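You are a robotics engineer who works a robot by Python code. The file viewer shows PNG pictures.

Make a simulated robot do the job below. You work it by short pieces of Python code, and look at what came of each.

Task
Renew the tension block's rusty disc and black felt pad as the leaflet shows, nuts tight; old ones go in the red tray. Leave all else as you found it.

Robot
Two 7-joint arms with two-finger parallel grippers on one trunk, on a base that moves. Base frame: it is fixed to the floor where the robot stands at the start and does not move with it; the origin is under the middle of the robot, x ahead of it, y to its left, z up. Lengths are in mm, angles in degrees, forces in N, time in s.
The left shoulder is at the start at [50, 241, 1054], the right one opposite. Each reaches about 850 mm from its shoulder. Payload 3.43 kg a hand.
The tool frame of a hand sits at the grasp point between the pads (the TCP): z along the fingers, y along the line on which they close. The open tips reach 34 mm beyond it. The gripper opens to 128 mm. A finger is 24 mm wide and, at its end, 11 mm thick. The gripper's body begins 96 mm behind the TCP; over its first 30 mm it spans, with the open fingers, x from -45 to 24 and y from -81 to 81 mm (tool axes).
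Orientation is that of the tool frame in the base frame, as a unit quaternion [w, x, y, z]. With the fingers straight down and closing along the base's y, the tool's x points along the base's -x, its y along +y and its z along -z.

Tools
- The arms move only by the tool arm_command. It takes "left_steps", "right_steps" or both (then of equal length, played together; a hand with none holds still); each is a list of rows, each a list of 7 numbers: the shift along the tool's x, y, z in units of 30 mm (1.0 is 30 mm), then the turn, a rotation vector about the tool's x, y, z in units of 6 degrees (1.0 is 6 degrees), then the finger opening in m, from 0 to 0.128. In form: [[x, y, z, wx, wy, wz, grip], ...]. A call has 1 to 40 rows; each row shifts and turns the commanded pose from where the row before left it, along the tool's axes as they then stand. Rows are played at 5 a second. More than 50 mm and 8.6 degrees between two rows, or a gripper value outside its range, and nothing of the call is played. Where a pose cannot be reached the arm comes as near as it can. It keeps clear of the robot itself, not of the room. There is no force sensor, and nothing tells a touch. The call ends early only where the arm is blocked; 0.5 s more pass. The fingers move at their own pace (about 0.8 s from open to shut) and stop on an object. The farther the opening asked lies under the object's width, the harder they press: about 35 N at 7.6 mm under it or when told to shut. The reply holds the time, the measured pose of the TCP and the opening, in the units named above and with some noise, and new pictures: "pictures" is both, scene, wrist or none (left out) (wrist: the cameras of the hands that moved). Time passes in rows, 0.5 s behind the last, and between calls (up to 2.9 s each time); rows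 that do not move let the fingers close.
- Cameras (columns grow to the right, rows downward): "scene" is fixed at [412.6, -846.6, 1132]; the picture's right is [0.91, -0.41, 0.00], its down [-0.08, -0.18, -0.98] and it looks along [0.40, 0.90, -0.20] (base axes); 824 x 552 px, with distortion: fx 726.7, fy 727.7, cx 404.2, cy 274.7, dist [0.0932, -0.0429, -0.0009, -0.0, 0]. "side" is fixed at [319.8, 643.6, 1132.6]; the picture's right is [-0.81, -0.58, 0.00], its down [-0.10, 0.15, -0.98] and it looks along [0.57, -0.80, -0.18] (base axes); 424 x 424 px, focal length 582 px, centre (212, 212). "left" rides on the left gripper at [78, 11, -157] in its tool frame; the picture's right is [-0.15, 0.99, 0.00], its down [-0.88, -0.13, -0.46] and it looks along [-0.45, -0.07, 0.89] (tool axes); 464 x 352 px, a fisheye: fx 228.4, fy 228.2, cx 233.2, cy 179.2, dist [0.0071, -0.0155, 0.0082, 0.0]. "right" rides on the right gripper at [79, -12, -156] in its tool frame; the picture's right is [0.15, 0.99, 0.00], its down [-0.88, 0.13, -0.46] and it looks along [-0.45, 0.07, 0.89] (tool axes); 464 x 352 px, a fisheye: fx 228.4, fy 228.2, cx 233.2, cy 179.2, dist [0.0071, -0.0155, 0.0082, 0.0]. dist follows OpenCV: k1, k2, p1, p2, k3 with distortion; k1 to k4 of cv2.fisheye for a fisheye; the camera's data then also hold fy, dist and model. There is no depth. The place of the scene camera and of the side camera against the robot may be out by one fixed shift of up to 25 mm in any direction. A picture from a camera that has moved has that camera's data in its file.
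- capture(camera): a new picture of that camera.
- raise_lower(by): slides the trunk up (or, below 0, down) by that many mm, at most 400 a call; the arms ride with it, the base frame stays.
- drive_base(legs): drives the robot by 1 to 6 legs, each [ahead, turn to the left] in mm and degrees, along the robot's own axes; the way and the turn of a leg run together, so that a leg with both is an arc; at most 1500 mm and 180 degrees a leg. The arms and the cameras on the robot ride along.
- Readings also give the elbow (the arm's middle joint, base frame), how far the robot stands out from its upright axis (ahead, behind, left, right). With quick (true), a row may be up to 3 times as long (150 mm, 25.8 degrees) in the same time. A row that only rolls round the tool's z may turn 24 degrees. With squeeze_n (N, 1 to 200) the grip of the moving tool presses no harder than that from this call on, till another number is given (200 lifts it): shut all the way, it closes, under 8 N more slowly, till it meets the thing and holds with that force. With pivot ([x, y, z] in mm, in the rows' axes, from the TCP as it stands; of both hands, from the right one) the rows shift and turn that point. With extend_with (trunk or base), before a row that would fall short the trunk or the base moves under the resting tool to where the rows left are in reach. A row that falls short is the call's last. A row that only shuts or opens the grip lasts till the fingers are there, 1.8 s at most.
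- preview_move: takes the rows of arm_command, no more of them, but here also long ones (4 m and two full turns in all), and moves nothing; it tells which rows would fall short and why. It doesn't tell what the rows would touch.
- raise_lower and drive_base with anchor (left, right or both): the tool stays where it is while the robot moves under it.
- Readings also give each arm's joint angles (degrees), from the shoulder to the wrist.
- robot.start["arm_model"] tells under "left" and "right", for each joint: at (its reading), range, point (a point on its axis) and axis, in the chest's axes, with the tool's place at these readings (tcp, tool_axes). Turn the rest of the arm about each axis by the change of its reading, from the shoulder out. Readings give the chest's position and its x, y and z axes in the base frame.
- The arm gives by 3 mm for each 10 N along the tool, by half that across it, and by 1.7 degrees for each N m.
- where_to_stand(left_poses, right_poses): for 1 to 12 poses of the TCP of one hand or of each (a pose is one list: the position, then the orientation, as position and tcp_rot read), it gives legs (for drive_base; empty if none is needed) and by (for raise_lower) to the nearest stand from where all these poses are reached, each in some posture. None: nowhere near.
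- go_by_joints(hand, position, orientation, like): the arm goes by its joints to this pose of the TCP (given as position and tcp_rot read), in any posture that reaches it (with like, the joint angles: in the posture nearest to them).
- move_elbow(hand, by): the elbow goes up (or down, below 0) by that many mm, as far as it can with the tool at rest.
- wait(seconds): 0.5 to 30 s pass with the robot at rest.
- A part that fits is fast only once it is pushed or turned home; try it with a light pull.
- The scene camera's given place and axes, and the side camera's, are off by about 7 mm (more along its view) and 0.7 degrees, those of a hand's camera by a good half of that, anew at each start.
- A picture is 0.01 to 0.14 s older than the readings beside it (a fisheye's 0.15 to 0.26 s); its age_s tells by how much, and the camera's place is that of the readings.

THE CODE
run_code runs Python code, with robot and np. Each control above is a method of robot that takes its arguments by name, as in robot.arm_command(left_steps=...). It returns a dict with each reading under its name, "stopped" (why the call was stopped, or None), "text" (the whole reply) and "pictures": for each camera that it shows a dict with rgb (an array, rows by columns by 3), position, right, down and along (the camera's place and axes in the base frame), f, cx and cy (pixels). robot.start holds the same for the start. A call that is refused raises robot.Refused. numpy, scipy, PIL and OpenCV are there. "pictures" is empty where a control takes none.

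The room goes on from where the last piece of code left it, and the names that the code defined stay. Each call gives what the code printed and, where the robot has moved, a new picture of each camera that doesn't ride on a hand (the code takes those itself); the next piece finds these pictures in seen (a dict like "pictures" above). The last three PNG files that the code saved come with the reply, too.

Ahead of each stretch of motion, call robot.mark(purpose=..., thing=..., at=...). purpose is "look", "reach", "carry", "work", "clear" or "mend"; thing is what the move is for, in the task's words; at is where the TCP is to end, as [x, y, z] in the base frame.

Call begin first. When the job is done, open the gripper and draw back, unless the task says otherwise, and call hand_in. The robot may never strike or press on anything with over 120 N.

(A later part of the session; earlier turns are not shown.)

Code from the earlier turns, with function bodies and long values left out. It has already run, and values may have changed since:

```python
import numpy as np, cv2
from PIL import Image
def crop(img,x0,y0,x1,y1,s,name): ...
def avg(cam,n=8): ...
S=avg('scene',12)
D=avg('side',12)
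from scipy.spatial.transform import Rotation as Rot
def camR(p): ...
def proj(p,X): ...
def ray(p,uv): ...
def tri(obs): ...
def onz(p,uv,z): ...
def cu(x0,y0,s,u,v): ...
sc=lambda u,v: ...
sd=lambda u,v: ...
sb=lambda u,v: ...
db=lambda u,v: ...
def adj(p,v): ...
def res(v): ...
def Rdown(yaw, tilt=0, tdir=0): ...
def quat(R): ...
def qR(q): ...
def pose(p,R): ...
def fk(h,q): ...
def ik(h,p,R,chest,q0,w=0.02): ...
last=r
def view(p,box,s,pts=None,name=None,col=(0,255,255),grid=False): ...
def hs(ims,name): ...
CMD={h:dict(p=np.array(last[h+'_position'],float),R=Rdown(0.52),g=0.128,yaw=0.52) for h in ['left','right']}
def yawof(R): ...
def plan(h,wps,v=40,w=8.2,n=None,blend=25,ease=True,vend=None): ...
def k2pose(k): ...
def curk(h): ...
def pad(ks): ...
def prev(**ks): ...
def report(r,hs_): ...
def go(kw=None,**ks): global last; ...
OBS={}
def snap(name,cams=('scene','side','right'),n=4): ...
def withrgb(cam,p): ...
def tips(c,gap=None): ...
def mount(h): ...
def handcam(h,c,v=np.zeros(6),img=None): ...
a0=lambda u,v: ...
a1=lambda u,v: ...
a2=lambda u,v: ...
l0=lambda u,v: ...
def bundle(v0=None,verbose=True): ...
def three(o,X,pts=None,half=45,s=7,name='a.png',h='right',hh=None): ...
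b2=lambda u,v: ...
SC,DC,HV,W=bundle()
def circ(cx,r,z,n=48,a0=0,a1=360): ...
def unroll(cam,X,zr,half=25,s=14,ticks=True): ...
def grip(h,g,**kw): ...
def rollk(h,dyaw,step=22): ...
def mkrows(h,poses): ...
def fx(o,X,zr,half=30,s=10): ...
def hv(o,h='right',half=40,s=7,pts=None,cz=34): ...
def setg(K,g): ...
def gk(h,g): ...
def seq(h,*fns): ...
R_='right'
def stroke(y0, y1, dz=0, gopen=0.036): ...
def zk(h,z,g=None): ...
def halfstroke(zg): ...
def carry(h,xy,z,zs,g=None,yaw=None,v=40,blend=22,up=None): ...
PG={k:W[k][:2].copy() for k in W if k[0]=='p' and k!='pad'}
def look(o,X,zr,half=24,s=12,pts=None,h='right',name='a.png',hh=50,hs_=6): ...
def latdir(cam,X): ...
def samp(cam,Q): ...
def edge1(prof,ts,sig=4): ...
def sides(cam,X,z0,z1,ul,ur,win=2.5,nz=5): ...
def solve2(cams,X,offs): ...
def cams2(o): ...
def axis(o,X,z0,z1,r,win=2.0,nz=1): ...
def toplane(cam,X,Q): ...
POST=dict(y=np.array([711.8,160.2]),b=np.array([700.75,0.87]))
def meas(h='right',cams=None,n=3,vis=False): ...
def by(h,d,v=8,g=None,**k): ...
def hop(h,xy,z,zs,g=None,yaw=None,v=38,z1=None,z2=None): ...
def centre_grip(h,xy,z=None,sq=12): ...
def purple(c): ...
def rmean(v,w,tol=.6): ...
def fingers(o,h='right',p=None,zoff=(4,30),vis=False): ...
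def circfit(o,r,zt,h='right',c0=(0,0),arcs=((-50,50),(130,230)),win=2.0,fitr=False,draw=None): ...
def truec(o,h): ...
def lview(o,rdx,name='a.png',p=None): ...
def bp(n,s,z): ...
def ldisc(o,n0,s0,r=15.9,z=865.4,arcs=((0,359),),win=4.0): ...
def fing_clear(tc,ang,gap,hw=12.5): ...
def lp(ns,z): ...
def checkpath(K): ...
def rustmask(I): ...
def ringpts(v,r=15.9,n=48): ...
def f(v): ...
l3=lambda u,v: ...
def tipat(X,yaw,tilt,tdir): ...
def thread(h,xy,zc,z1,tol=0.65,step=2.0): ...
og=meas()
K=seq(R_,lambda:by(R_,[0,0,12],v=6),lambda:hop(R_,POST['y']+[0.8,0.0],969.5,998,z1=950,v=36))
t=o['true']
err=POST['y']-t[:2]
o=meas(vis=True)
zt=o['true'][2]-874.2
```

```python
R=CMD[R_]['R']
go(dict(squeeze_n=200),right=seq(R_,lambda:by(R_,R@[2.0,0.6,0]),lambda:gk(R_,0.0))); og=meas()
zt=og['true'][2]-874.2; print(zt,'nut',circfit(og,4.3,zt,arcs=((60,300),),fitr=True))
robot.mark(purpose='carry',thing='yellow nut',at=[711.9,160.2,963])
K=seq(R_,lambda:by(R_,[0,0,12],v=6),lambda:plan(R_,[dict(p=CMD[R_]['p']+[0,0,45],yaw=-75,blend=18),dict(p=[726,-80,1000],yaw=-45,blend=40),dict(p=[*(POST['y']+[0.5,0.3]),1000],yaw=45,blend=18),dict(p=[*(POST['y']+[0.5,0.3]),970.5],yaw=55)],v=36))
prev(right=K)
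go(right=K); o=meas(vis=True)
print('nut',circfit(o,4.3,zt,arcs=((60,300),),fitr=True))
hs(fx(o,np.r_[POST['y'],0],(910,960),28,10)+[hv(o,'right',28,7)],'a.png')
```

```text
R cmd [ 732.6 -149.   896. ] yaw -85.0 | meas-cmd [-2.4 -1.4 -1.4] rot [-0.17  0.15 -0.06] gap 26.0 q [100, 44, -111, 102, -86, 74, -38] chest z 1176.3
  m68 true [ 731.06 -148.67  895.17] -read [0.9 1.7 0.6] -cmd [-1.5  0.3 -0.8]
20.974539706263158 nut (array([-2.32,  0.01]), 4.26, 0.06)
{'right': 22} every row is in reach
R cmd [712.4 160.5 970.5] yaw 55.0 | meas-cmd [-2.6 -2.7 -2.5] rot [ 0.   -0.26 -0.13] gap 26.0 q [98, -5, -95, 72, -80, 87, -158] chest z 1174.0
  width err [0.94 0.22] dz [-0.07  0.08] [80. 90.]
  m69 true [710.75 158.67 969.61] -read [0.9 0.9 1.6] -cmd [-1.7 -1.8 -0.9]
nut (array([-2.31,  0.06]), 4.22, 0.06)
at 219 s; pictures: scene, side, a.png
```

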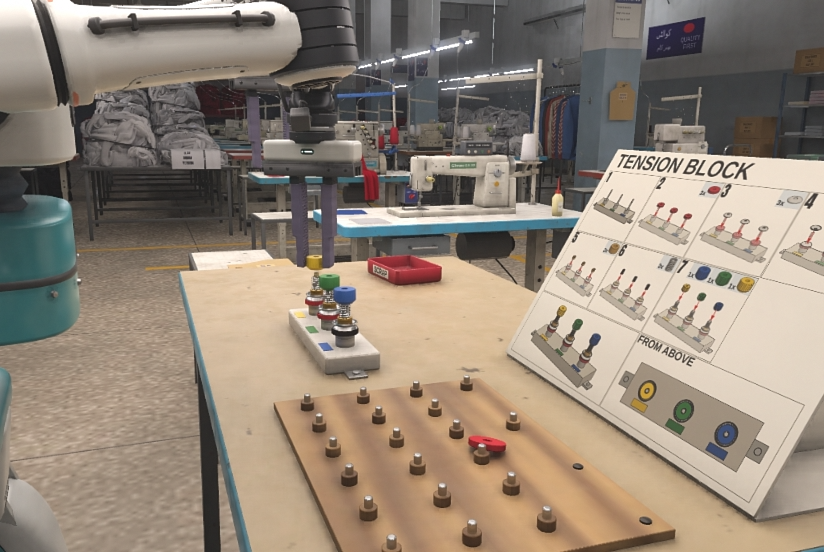

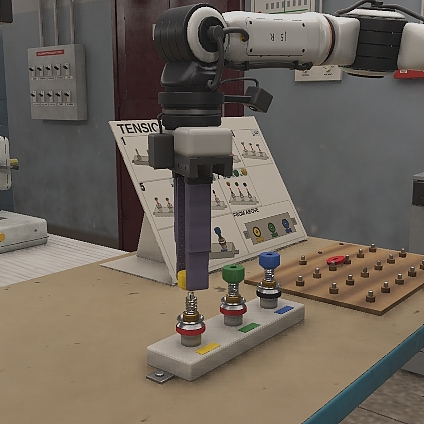

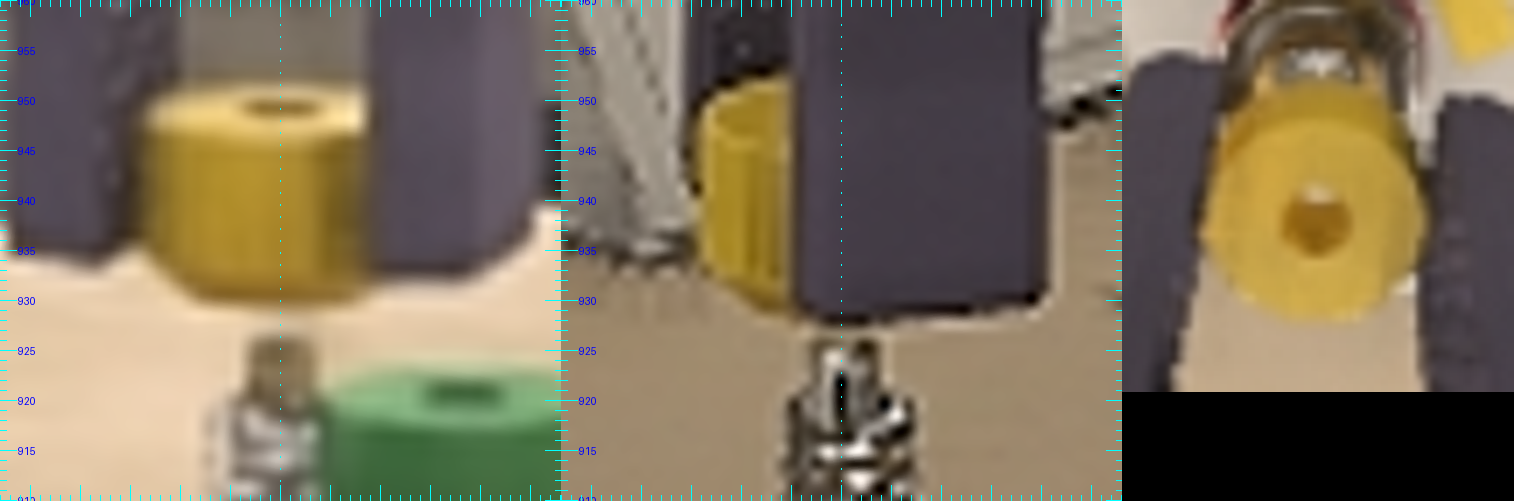

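```python
def orbit(h,dyaw,off,dz=0,step=8.4):
    k=curk(h); N=int(np.ceil(abs(dyaw)/step))+1; w=np.ones(N);w[0]=.5;w[-1]=.5; t=np.cumsum(w)/w.sum(); c=k[:3]+Rdown(k[3])@off; K=np.tile(k,(N,1))
    for i in range(N):
        K[i,3]=k[3]+t[i]*dyaw; K[i,:3]=c-Rdown(K[i,3])@off+[0,0,dz*t[i]]
    return K
go(right=by(R_,[-0.1,-0.2,-8.6],v=2.5)); oa=meas()
print('nut',circfit(oa,4.3,zt,arcs=((60,300),),fitr=True,c0=(-2.3,0)))
hs(fx(oa,np.r_[POST['y'],0],(905,955),28,10)+[hv(oa,'right',28,7)],'a.png')
```

```text
R cmd [712.3 160.3 961.9] yaw 55.0 | meas-cmd [-3.  -4.7  1.4] rot [ 0.    0.   -0.23] gap 26.0 q [98, -5, -96, 72, -81, 86, -158] chest z 1174.1
  m70 true [710.68 157.9  963.09] -read [ 1.4  2.3 -0.2] -cmd [-1.6 -2.4  1.2]
nut (array([-1.78,  0.07]), 4.27, 0.06)
at 220 s; pictures: scene, side, a.png
```

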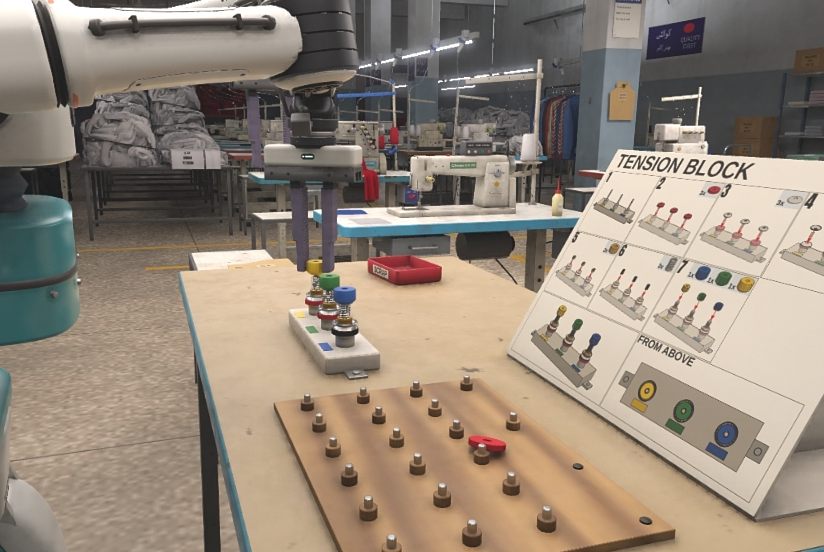

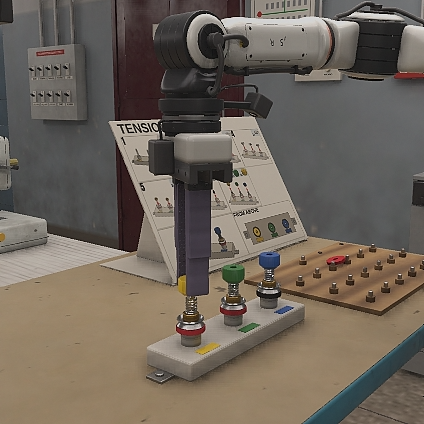

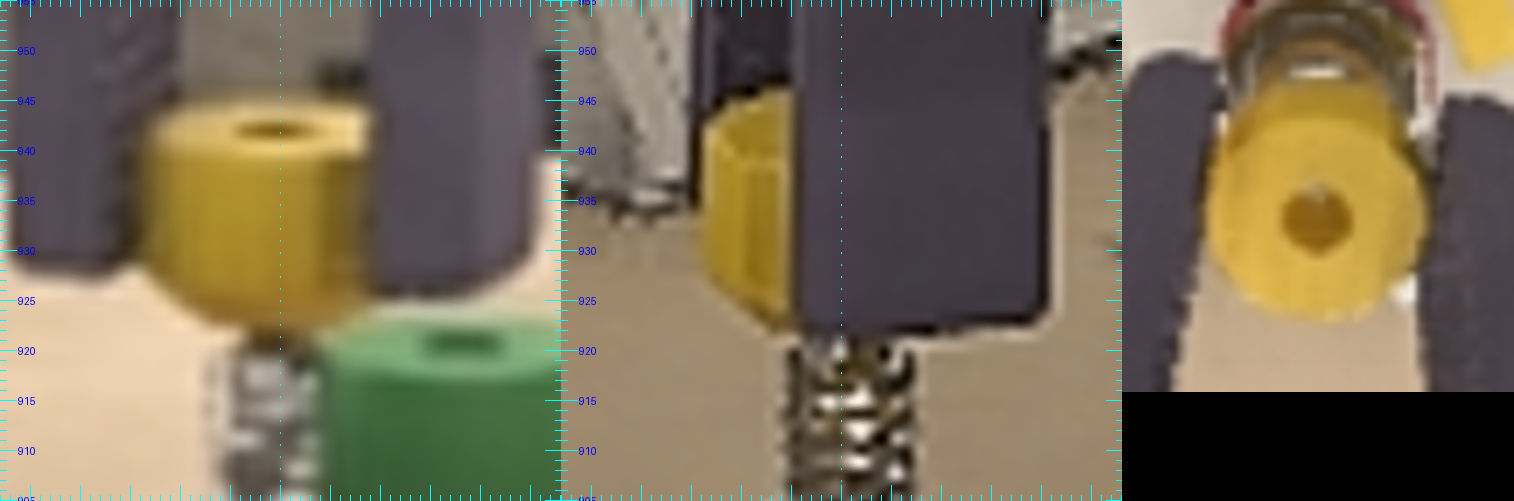

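```python
robot.mark(purpose='work',thing='yellow nut',at=[711.9,160.2,958])
go(right=orbit(R_,-320,np.array([-1.8,0,0]),dz=-1.0)); ob=meas()
print('nut',circfit(ob,4.3,zt,arcs=((60,300),),fitr=True,c0=(-1.5,0)))
hs(fx(ob,np.r_[POST['y'],0],(905,955),28,10)+[hv(ob,'right',28,7)],'a.png')
```

```text
R cmd [713.5 160.  960.9] yaw -265.0 | meas-cmd [-2.9 -1.9 -0.9] rot [ 0.08  0.08 -0.38] gap 26.0 q [117, -12, -122, 72, -50, 68, 153] chest z 1174.2
  m71 true [712.08 158.   961.95] -read [ 1.5 -0.1  2. ] -cmd [-1.4 -2.   1.1]
nut (array([-1.84,  0.12]), 4.19, 0.06)
at 228 s; pictures: scene, side, a.png
```

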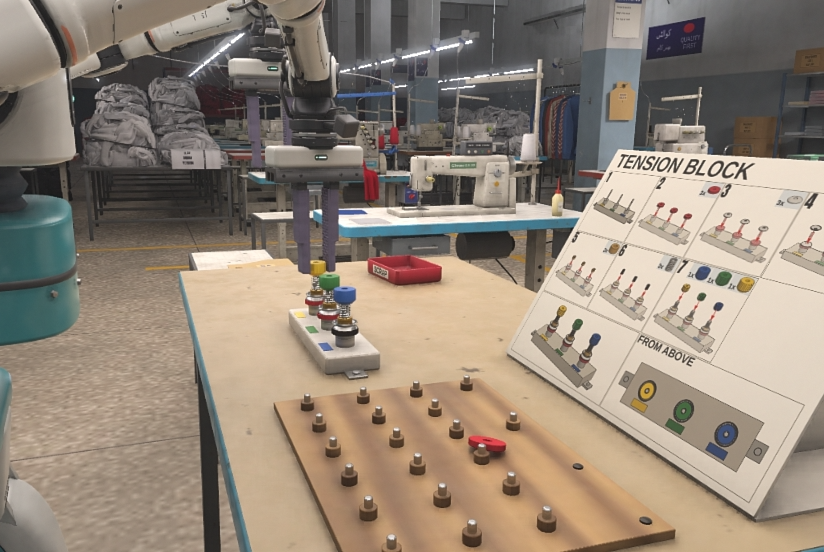

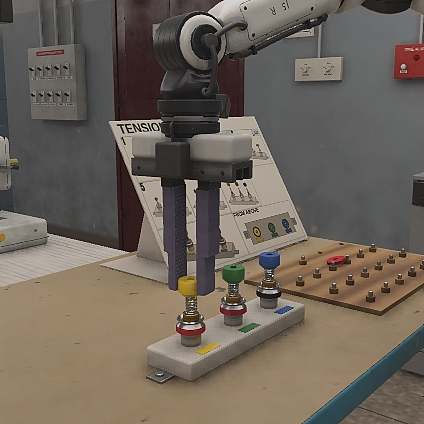

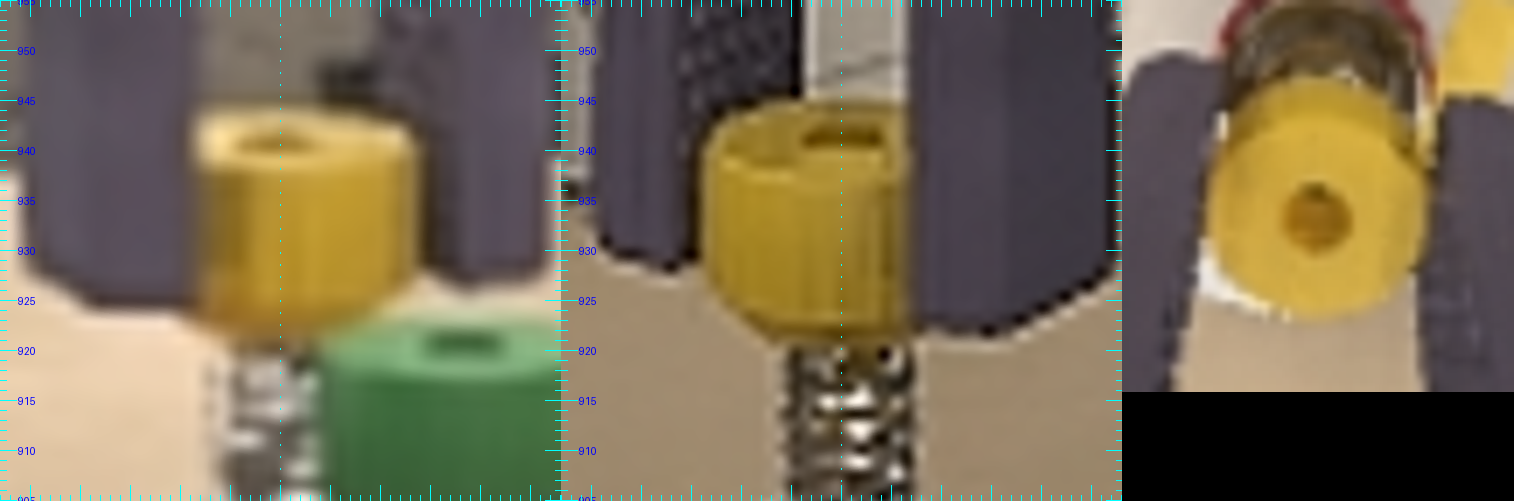

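```python
def tstroke(xy,z,y0=55,y1=-265,step=22):
    def mv():
        k=curk(R_)[None].copy(); k[0,:3]=[xy[0],xy[1],z]; k[0,6]=0.036; return k
    return seq(R_,lambda:gk(R_,0.036),mv,lambda:rollk(R_,y0-CMD[R_]['yaw'],23.5),lambda:gk(R_,0.0),lambda:rollk(R_,y1-y0,step))
ims=[]
for z in (960.6,959.5,958.4):
    go(right=tstroke([713.0,161.6],z)); o=meas(); ims.append(fx(o,np.r_[POST['y'],0],(910,950),18,12)[1])
    if abs(np.degrees(Rot.from_matrix(qR(last['right_tcp_rot'])@CMD[R_]['R'].T).as_rotvec())[2])>1.0: break
ims.append(fx(OBS['y_n1'],np.r_[POST['y'],0],(910,950),18,12)[1])
hs(ims,'a.png')
```

```text
R cmd [713.  161.6 960.6] yaw -265.0 | meas-cmd [-2.4 -2.1 -1.7] rot [ 0.15  0.17 -0.38] gap 26.7 q [116, -12, -121, 71, -51, 68, 154] chest z 1174.0
  m72 true [711.82 160.5  961.29] -read [1.2 1.  2.4] -cmd [-1.2 -1.1  0.7]
R cmd [713.  161.6 959.5] yaw -265.0 | meas-cmd [-0.6 -2.5 -1.2] rot [ 0.15  0.17 -0.38] gap 26.6 q [115, -12, -121, 71, -52, 68, 154] chest z 1173.5
  m73 true [711.81 160.68 958.97] -read [-0.6  1.6  0.7] -cmd [-1.2 -0.9 -0.5]
R cmd [713.  161.6 958.4] yaw -265.0 | meas-cmd [-3.1 -2.2 -1.7] rot [ 0.24  0.09 -0.22] gap 25.9 q [114, -11, -119, 72, -54, 69, 155] chest z 1175.1
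  m74 true [711.75 160.81 958.38] -read [1.9 1.4 1.7] -cmd [-1.2 -0.8 -0. ]
at 254 s; pictures: scene, side, a.png
```

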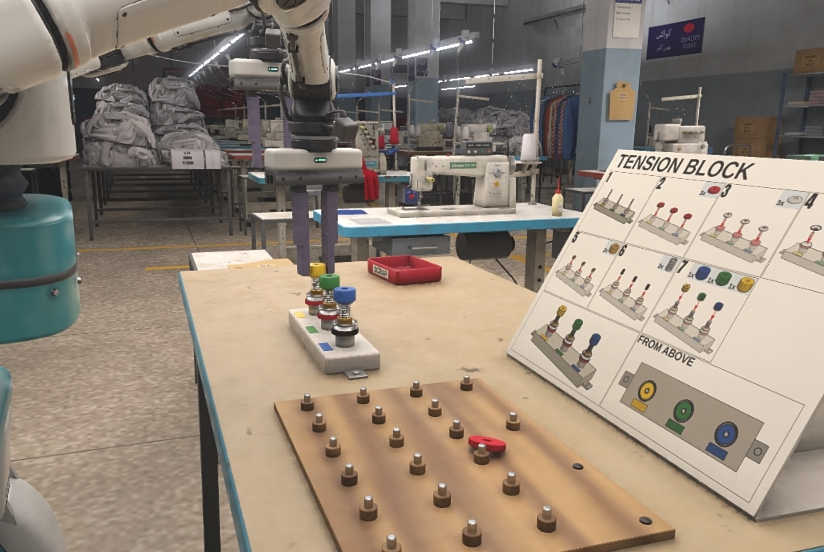

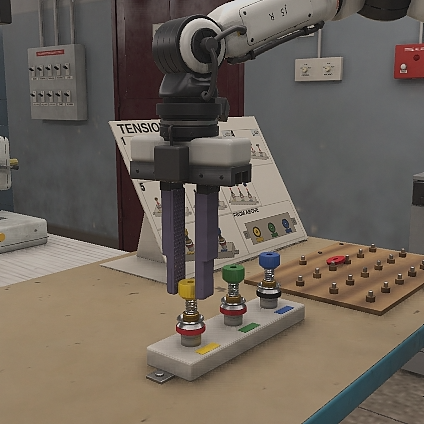

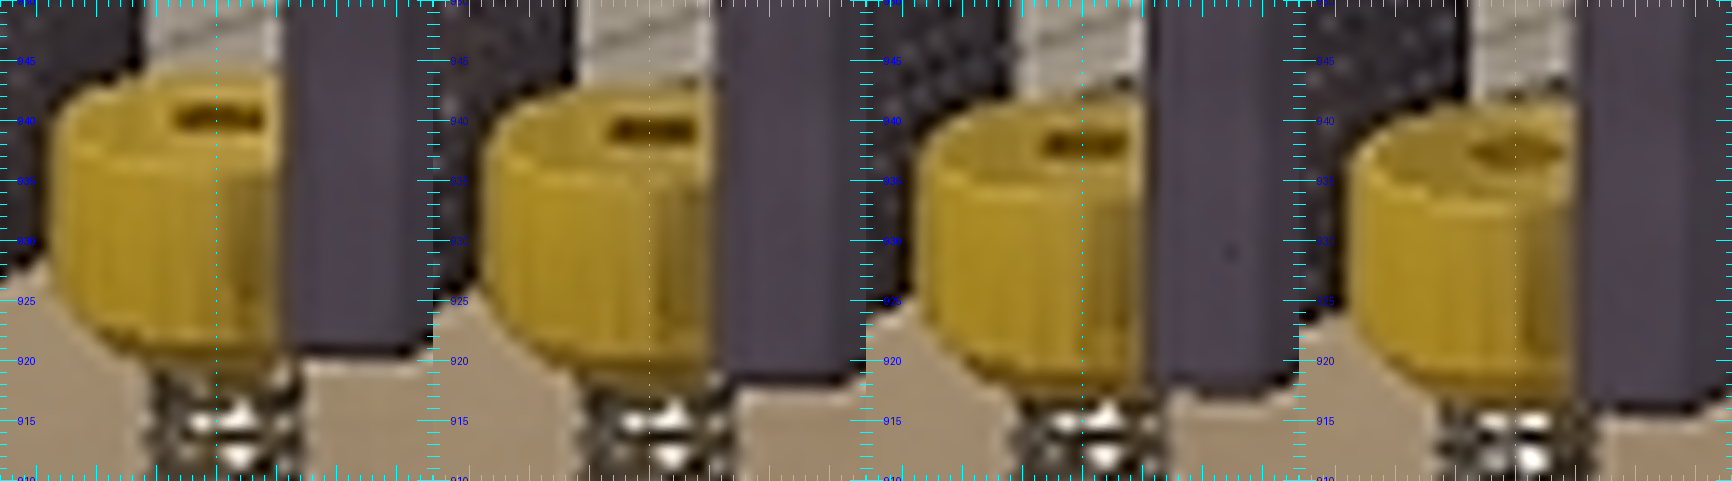

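```python
def yerr(): return np.degrees(Rot.from_matrix(qR(last['right_tcp_rot'])@CMD[R_]['R'].T).as_rotvec())[2]
go(right=tstroke([713.0,161.4],957.8,55,-85,16)); o=meas(); ims=[fx(o,np.r_[POST['y'],0],(910,950),18,12)[1]]
while yerr()<0.5 and CMD[R_]['yaw']>-174:
    go(right=rollk(R_,-45,12)); o=meas(); ims.append(fx(o,np.r_[POST['y'],0],(910,950),18,12)[1 if CMD[R_]['yaw']>-120 else 0])
hs(ims+[hv(o,'right',28,7)],'a.png')
```

```text
R cmd [713.  161.4 957.8] yaw -85.0 | meas-cmd [-1.9 -2.2 -0.1] rot [ 0.01 -0.16 -0.22] gap 26.6 q [101, -6, -102, 72, -75, 82, -19] chest z 1176.6
  m75 true [711.8  159.94 959.09] -read [0.7 0.7 1.4] -cmd [-1.2 -1.5  1.3]
R cmd [713.  161.4 957.8] yaw -130.0 | meas-cmd [-2.  -2.  -0.2] rot [-0.3   0.11  0.31] gap 26.6 q [104, -7, -106, 71, -71, 79, 24] chest z 1174.5
  m76 true [711.66 159.99 958.72] -read [0.7 0.6 1.1] -cmd [-1.3 -1.4  0.9]
R cmd [713.  161.4 957.8] yaw -175.0 | meas-cmd [-1.5 -1.8 -0.2] rot [ 0.12 -0.22  0.5 ] gap 26.6 q [107, -8, -109, 71, -67, 76, 69] chest z 1174.5
  m77 true [712.12 159.93 959.01] -read [0.6 0.3 1.4] -cmd [-0.9 -1.5  1.2]
at 264 s; pictures: scene, side, a.png
```

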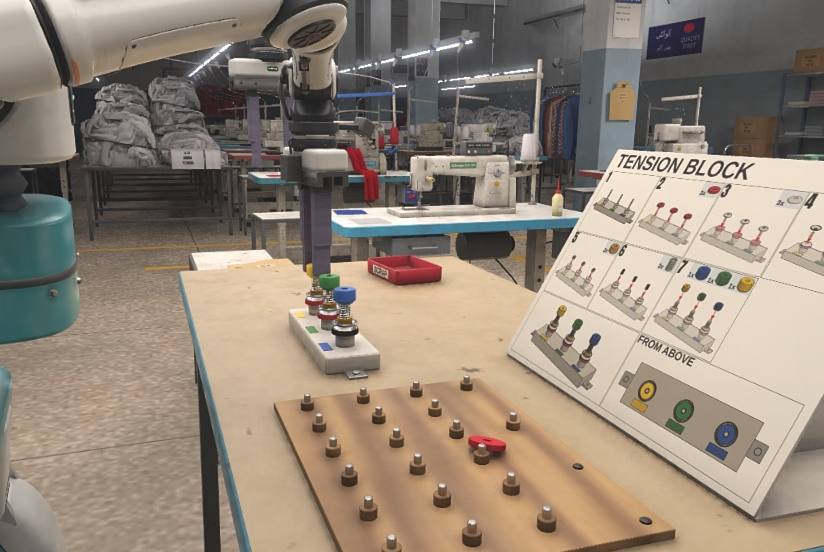

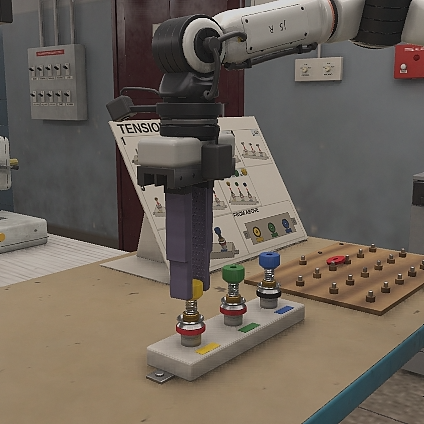

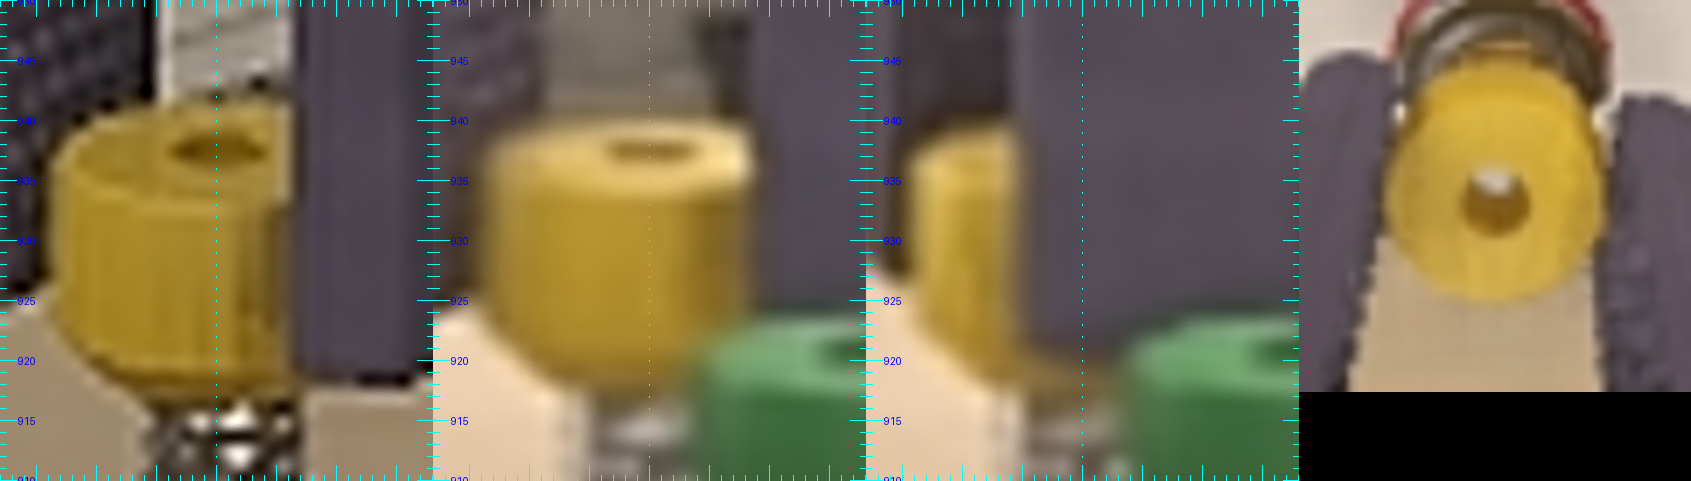

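```python
go(right=rollk(R_,-45,12)); print(yerr()); o=meas()
robot.mark(purpose='clear',thing='yellow nut',at=[712,160,990])
go(right=seq(R_,lambda:gk(R_,0.042),lambda:plan(R_,[dict(p=[713,160,990],yaw=-235)],v=20))); o=snap('y_done',n=8)
def shift(a,b,box):
    x0,y0,x1,y1=box; A=a[y0:y1,x0:x1].astype(np.float32); B=b[y0:y1,x0:x1].astype(np.float32)
    f=lambda I:cv2.GaussianBlur((I[...,0]+I[...,1]-2*I[...,2])/(I.sum(-1)+30),(0,0),0.8)
    Wm=np.eye(2,3,dtype=np.float32); cc,Wm=cv2.findTransformECC(f(A),f(B),Wm,cv2.MOTION_TRANSLATION,(3,200,1e-6),None,1); return Wm[:,2].round(3),round(cc,4)
print('side px',shift(D['rgb'],o['side']['rgb'],(174,274,208,302)),'scene px',shift(S['rgb'],o['scene']['rgb'],(302,259,328,275)))
hs([unroll(withrgb(DC,D),np.r_[POST['y'],0],(870,945),20,10),fx(o,np.r_[POST['y'],0],(870,945),20,10)[1],unroll(withrgb(SC,S),np.r_[POST['y'],0],(870,945),20,10),fx(o,np.r_[POST['y'],0],(870,945),20,10)[0]],'a.png')
```

```text
R cmd [713.  161.4 957.8] yaw -220.0 | meas-cmd [-1.  -1.6 -0.2] rot [-0.29 -0.14  0.27] gap 26.4 q [111, -10, -114, 71, -61, 73, 112] chest z 1174.1
0.26862473150456195
  m78 true [712.08 160.   958.59] -read [0.1 0.2 1. ] -cmd [-0.9 -1.4  0.8]
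R cmd [713. 160. 990.] yaw -235.0 | meas-cmd [-0.9 -1.4  0. ] rot [ 0.    0.   -0.13] gap 42.5 q [115, -9, -113, 70, -57, 75, 125] chest z 1174.1
side px (array([ 0.061, -0.152], dtype=float32), 0.991) scene px (array([ 0.174, -0.495], dtype=float32), 0.988)
at 267 s; pictures: scene, side, a.png
```

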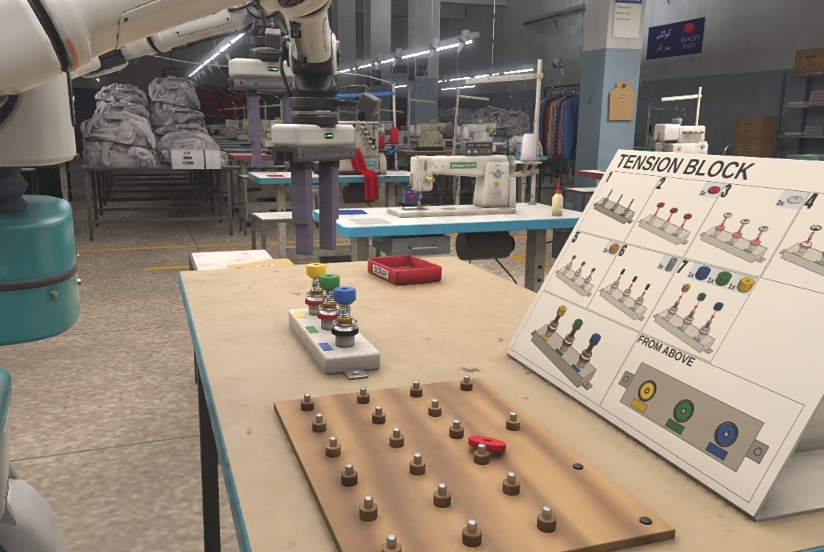

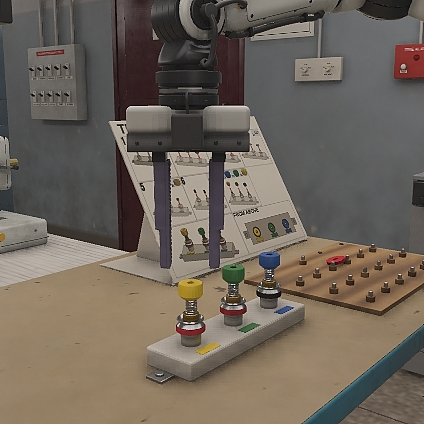

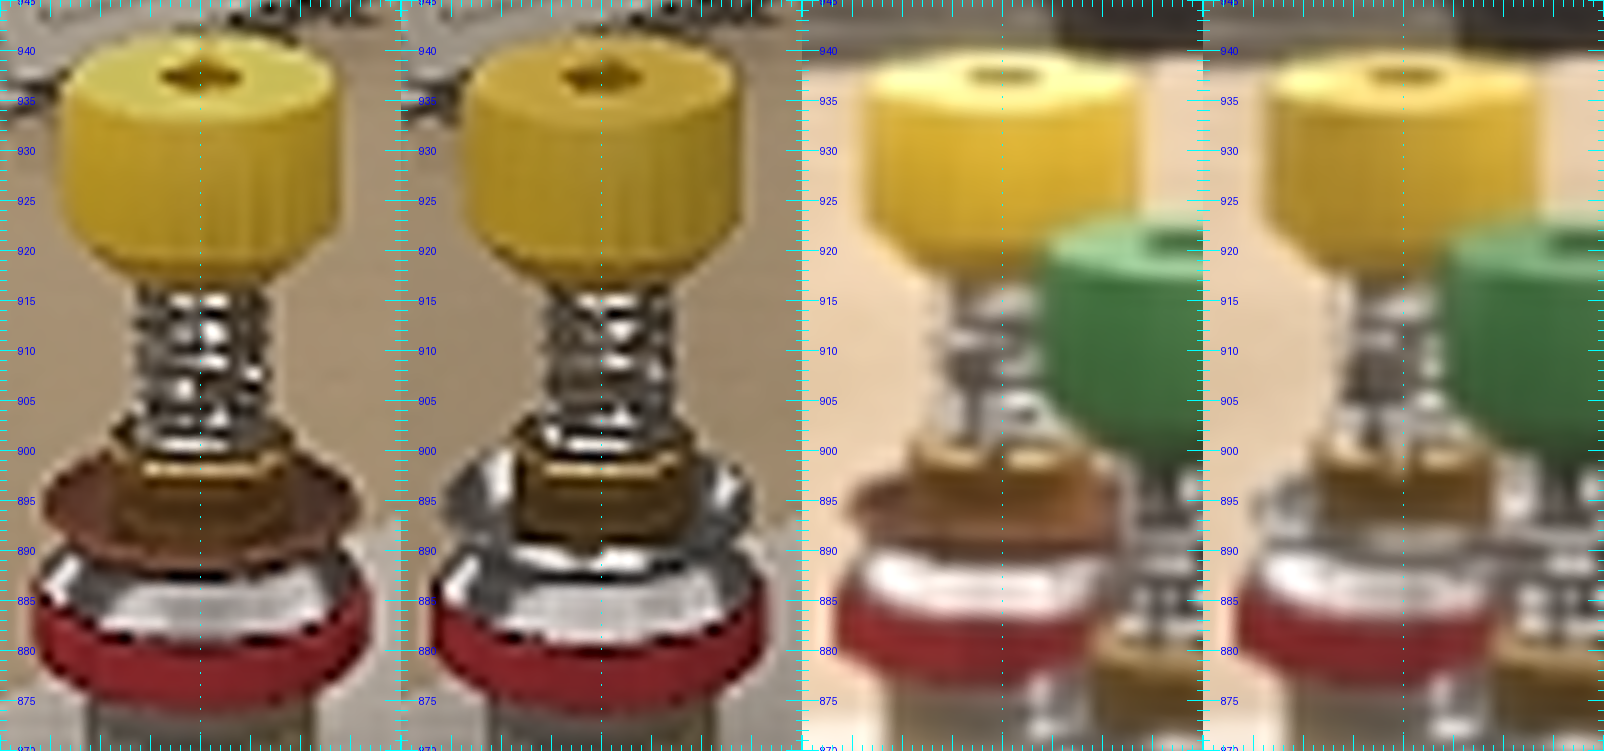

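```python
BC=POST['b']+[1.4,0.9]
robot.mark(purpose='reach',thing='blue nut',at=[*POST['b'].round(1),958])
K=plan(R_,[dict(p=[*BC,990],yaw=-275,g=0.040,blend=15),dict(p=[*BC,958.3])],v=32)
go(right=K); o=meas(vis=True)
zt=o['true'][2]-937.4; print('nut',circfit(o,4.3,zt,arcs=((60,300),),fitr=True),'post in tool',(CMD[R_]['R'].T@(np.r_[POST['b'],0]-o['true']))[:2].round(2))
print([l for l in last['text'].split('\n') if 'allow' in l])
hs(fx(o,np.r_[POST['b'],0],(905,955),34,8)+[hv(o,'right',28,7)],'a.png')
```

```text
R cmd [702.2   1.8 958.3] yaw -275.0 | meas-cmd [-2.1 -2.  -1.1] rot [-0.16  0.01 -0.19] gap 40.5 q [123, 14, -127, 100, -59, 62, 163] chest z 1174.1
  width err [0.51 0.75] dz [-0.28  0.08] [ 45. 110.]
  m79 true [7.0140e+02 3.1000e-01 9.5841e+02] -read [1.4 0.5 1.2] -cmd [-0.8 -1.5  0.1]
nut (array([2.36, 0.1 ]), 2.86, 0.05) post in tool [-0.51  0.69]
["right joints allow a turn about the tool's z of: [20.0, -340.0]"]
at 269 s; pictures: scene, side, a.png
```

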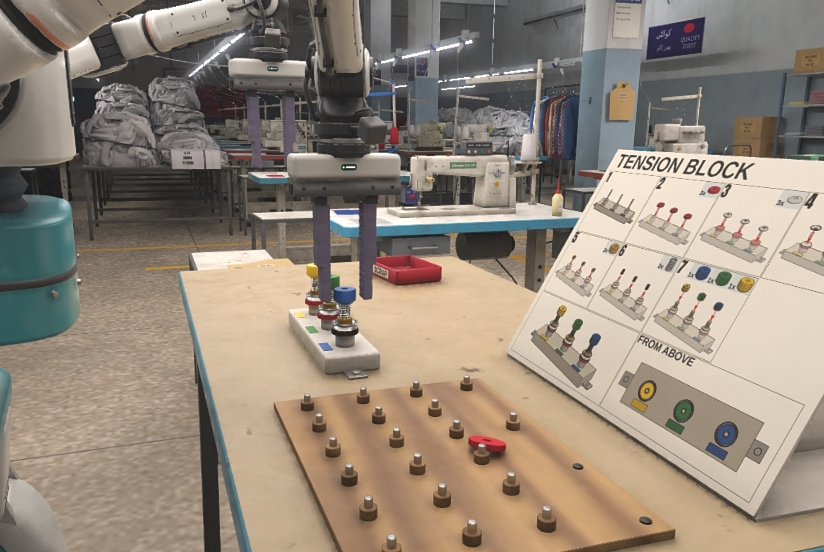

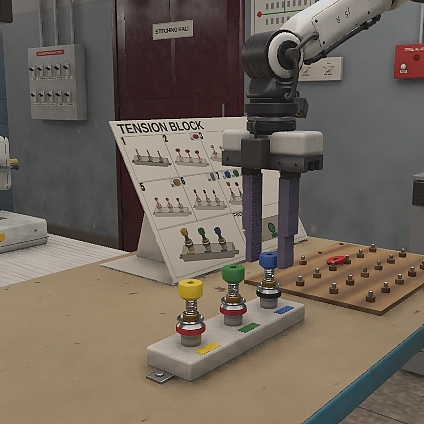

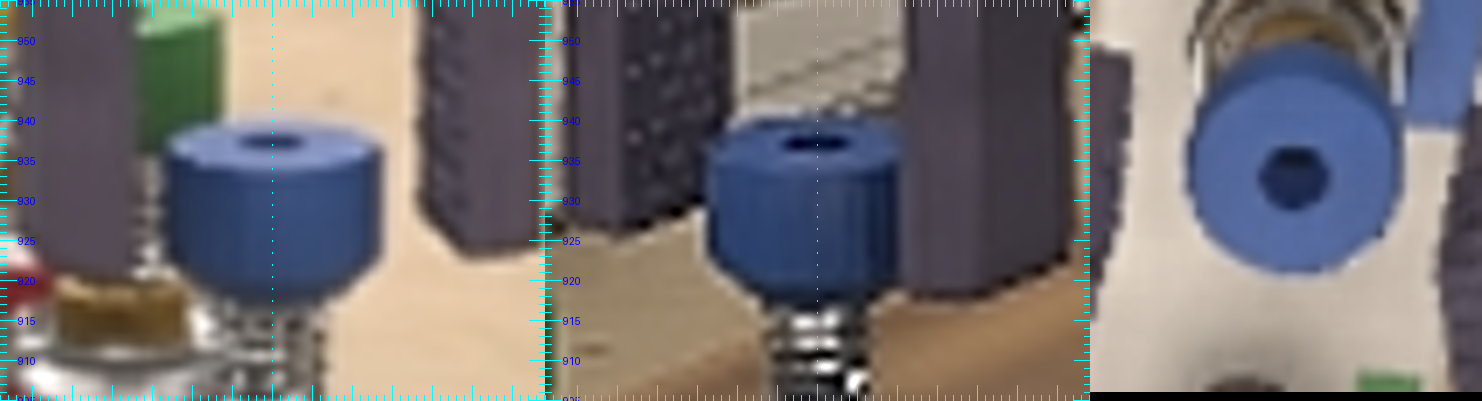

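```python
import inspect
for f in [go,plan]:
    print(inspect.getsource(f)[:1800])
o=meas(R_)
hs(fx(o,POST['b'],(855,975),35,6)+[hv(o,half=60,s=5)],'a.png')
Image.fromarray(o['scene']['rgb'] if isinstance(o['scene'],dict) else o['scene']).save('b.png')
Image.fromarray(o['side']['rgb'] if isinstance(o['side'],dict) else o['side']).resize((848,848),Image.BICUBIC).save('c.png')
print(last['right_joints'] if 'right_joints' in last else [k for k in last])
```

```text
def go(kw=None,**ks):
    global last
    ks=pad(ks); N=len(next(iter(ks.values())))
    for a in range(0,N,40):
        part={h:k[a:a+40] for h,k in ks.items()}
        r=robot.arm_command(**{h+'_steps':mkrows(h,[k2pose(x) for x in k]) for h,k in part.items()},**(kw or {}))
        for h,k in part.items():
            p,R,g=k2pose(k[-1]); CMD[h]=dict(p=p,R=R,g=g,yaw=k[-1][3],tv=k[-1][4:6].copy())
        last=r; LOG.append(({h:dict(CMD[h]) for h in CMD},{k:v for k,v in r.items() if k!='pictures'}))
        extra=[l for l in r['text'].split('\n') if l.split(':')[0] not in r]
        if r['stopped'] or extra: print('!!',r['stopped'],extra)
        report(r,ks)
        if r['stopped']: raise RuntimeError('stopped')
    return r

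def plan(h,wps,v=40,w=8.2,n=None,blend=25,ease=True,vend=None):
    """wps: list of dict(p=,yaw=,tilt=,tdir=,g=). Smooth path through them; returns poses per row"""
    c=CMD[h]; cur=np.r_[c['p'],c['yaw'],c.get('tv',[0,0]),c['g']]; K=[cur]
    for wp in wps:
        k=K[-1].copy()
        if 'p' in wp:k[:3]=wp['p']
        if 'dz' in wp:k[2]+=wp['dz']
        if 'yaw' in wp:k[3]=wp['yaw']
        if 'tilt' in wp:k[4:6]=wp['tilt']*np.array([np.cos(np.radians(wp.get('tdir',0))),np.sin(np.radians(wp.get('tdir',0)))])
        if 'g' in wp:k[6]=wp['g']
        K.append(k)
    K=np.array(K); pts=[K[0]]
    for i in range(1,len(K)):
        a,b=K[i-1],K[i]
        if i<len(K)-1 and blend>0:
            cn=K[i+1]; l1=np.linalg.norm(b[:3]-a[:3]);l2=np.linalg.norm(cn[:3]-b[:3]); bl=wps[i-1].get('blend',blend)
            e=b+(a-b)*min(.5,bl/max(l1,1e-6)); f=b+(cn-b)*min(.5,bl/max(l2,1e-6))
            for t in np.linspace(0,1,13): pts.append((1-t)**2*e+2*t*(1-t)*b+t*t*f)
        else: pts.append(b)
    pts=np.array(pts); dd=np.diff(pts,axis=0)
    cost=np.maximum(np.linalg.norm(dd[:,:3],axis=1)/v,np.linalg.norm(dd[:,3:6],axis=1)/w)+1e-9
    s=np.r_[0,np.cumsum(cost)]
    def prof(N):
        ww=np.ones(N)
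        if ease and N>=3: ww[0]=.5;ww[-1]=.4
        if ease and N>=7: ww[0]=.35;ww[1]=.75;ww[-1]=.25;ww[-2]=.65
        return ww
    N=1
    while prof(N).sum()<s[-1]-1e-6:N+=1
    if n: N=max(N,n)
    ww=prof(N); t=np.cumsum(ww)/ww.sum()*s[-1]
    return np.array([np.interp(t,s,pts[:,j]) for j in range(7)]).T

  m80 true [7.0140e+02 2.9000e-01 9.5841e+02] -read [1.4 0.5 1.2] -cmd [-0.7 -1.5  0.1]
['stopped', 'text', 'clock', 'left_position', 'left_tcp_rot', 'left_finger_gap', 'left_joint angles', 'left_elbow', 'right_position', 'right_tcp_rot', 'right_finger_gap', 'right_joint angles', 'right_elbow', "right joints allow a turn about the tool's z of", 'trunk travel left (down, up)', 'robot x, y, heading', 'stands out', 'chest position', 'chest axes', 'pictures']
at 269 s; pictures: a.png, b.png, c.png
```

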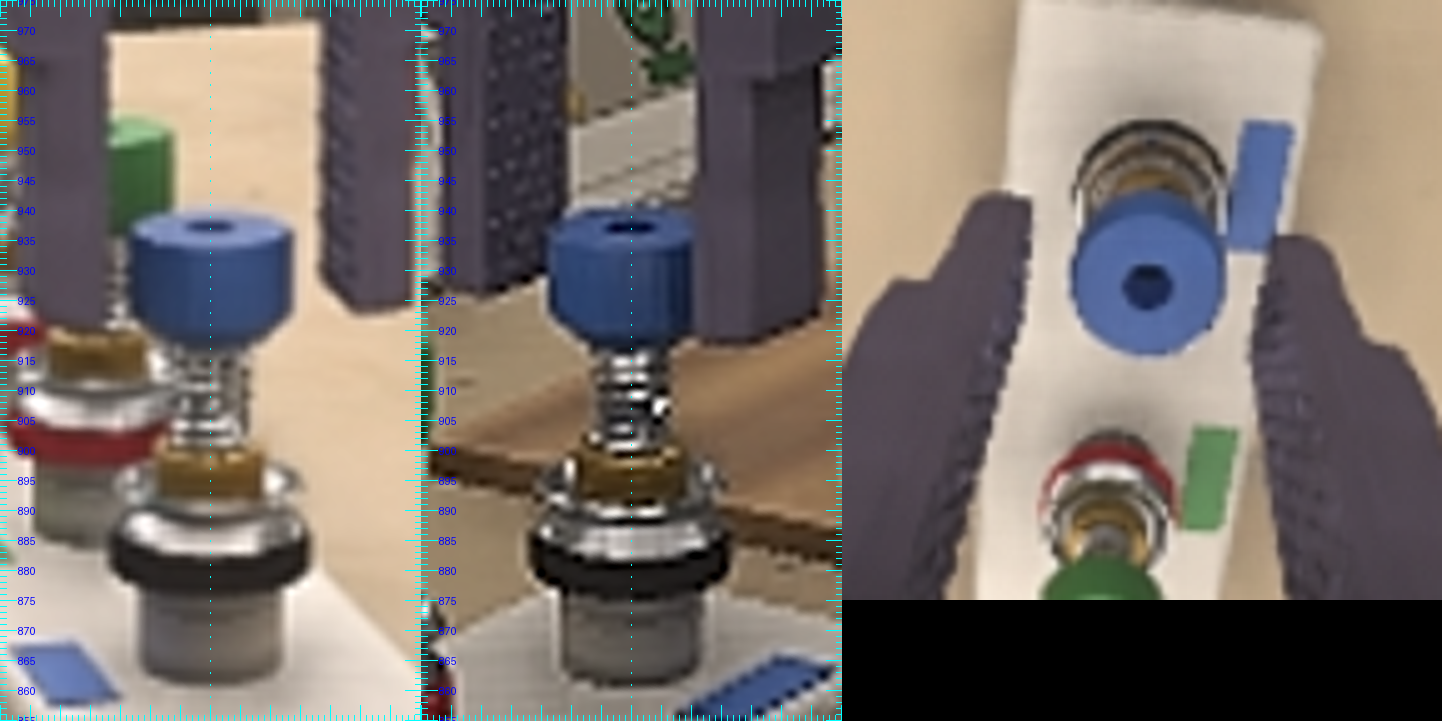

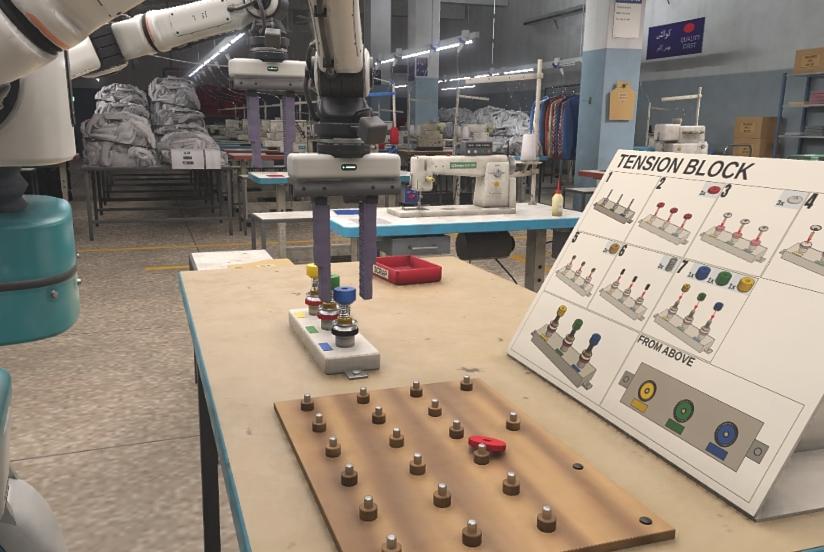

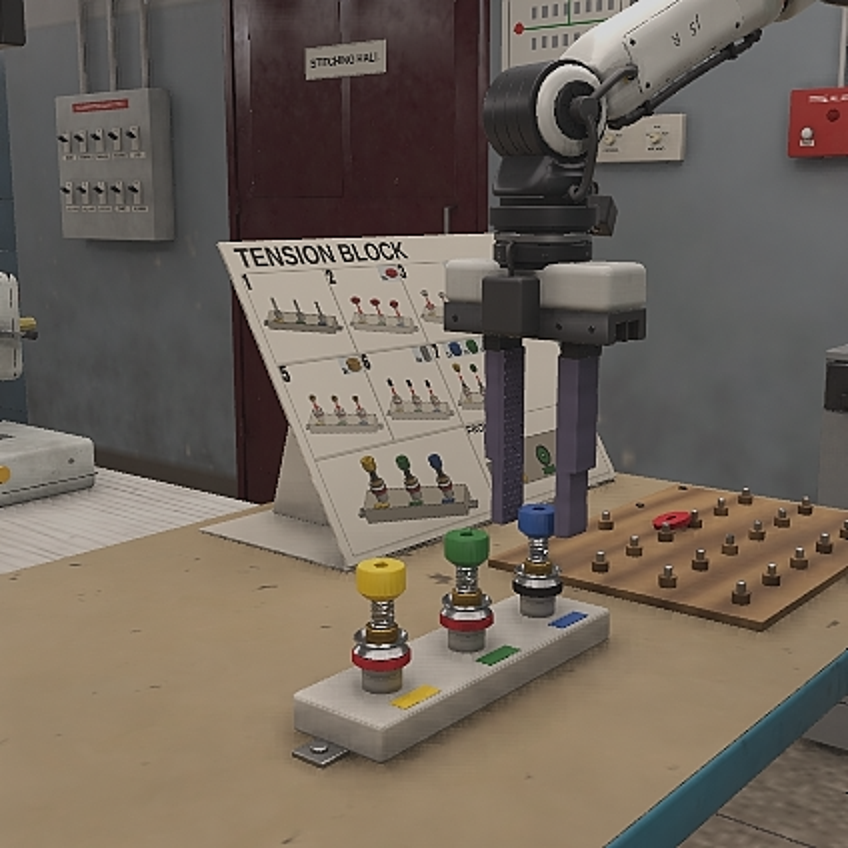

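```python
robot.mark(purpose='work',thing='blue nut',at=[701.6,2.3,961.6])
def first():
    k=curk(R_)[None].copy(); k[0,:2]=[701.6,2.3]; return k
go(dict(squeeze_n=200),right=seq(R_,first,lambda:gk(R_,0.0),lambda:rollk(R_,320,22)))
print(yerr())
for i in range(3):
    go(right=stroke(-275,45,1.1)); print(yerr())
o=meas(R_)
hs(fx(o,POST['b'],(855,975),35,6)+[hv(o,half=60,s=5)],'a.png')
```

```text
R cmd [701.6   2.3 958.3] yaw 45.0 | meas-cmd [-1.2 -1.9  1.2] rot [ 0.19 -0.17 -0.18] gap 26.7 q [100, 24, -99, 100, -82, 84, -149] chest z 1176.4
-0.18360311634822607
R cmd [701.6   2.3 959.4] yaw 45.0 | meas-cmd [ 0.  -1.3  0.7] rot [ 0.13 -0.32 -0.08] gap 26.4 q [101, 24, -99, 100, -81, 83, -149] chest z 1174.3
-0.07764835810347225
R cmd [701.6   2.3 960.5] yaw 45.0 | meas-cmd [-0.8 -2.8  0.5] rot [ 0.09 -0.21  0.03] gap 26.3 q [101, 24, -99, 100, -81, 84, -149] chest z 1174.0
0.028225260018858153
R cmd [701.6   2.3 961.6] yaw 45.0 | meas-cmd [-0.8 -0.9  0.9] rot [ 0.09 -0.21 -0.08] gap 26.6 q [101, 24, -99, 100, -81, 84, -149] chest z 1175.0
-0.07764848755561997
  m81 true [701.68   1.78 963.09] -read [0.9 0.4 0.6] -cmd [ 0.1 -0.5  1.5]
at 298 s; pictures: scene, side, a.png
```

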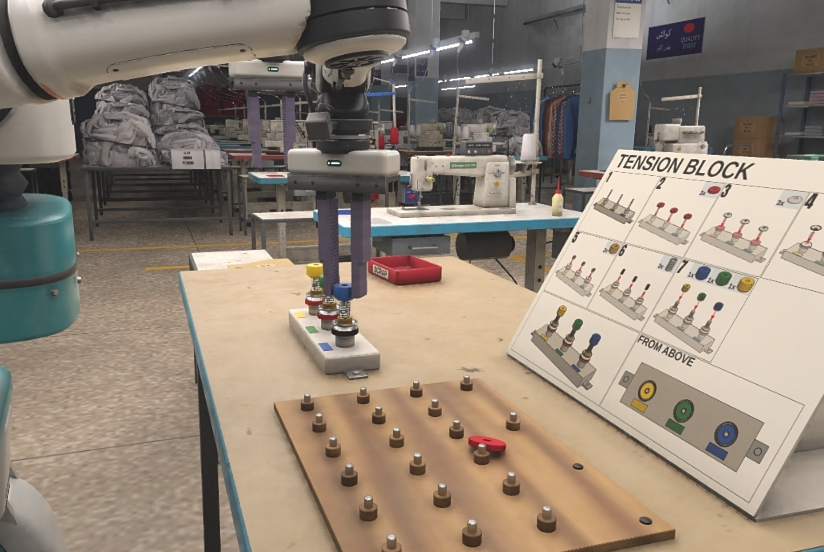

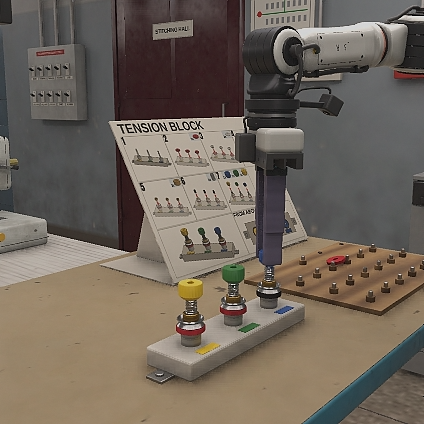

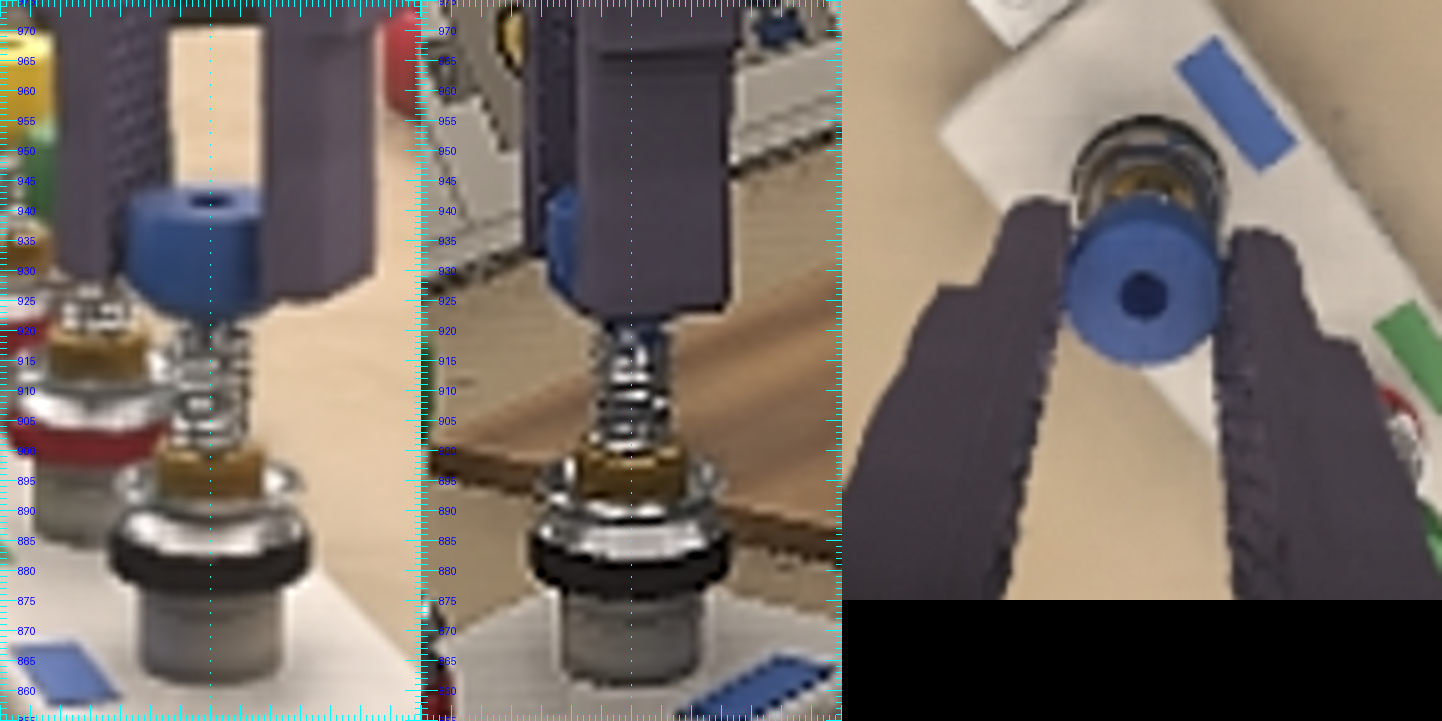

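```python
robot.mark(purpose='work',thing='blue nut',at=[701.6,2.0,965.0])
go(right=seq(R_,lambda:zk(R_,962.0,0.036),lambda:rollk(R_,-275-CMD[R_]['yaw'],23.5),lambda:gk(R_,0.0),lambda:zk(R_,965.0),lambda:rollk(R_,190,22)))
o=meas(R_)
hs(fx(o,POST['b'],(855,975),35,6)+[hv(o,half=60,s=5)],'a.png')
```

```text
R cmd [701.6   2.3 965. ] yaw -85.0 | meas-cmd [-2.1 -2.   0.5] rot [ 0.41 -0.06 -0.22] gap 26.6 q [107, 23, -105, 100, -76, 79, -20] chest z 1173.2
  m82 true [7.0055e+02 7.5000e-01 9.6606e+02] -read [1.  0.5 0.6] -cmd [-1.1 -1.5  1.1]
at 305 s; pictures: scene, side, a.png
```

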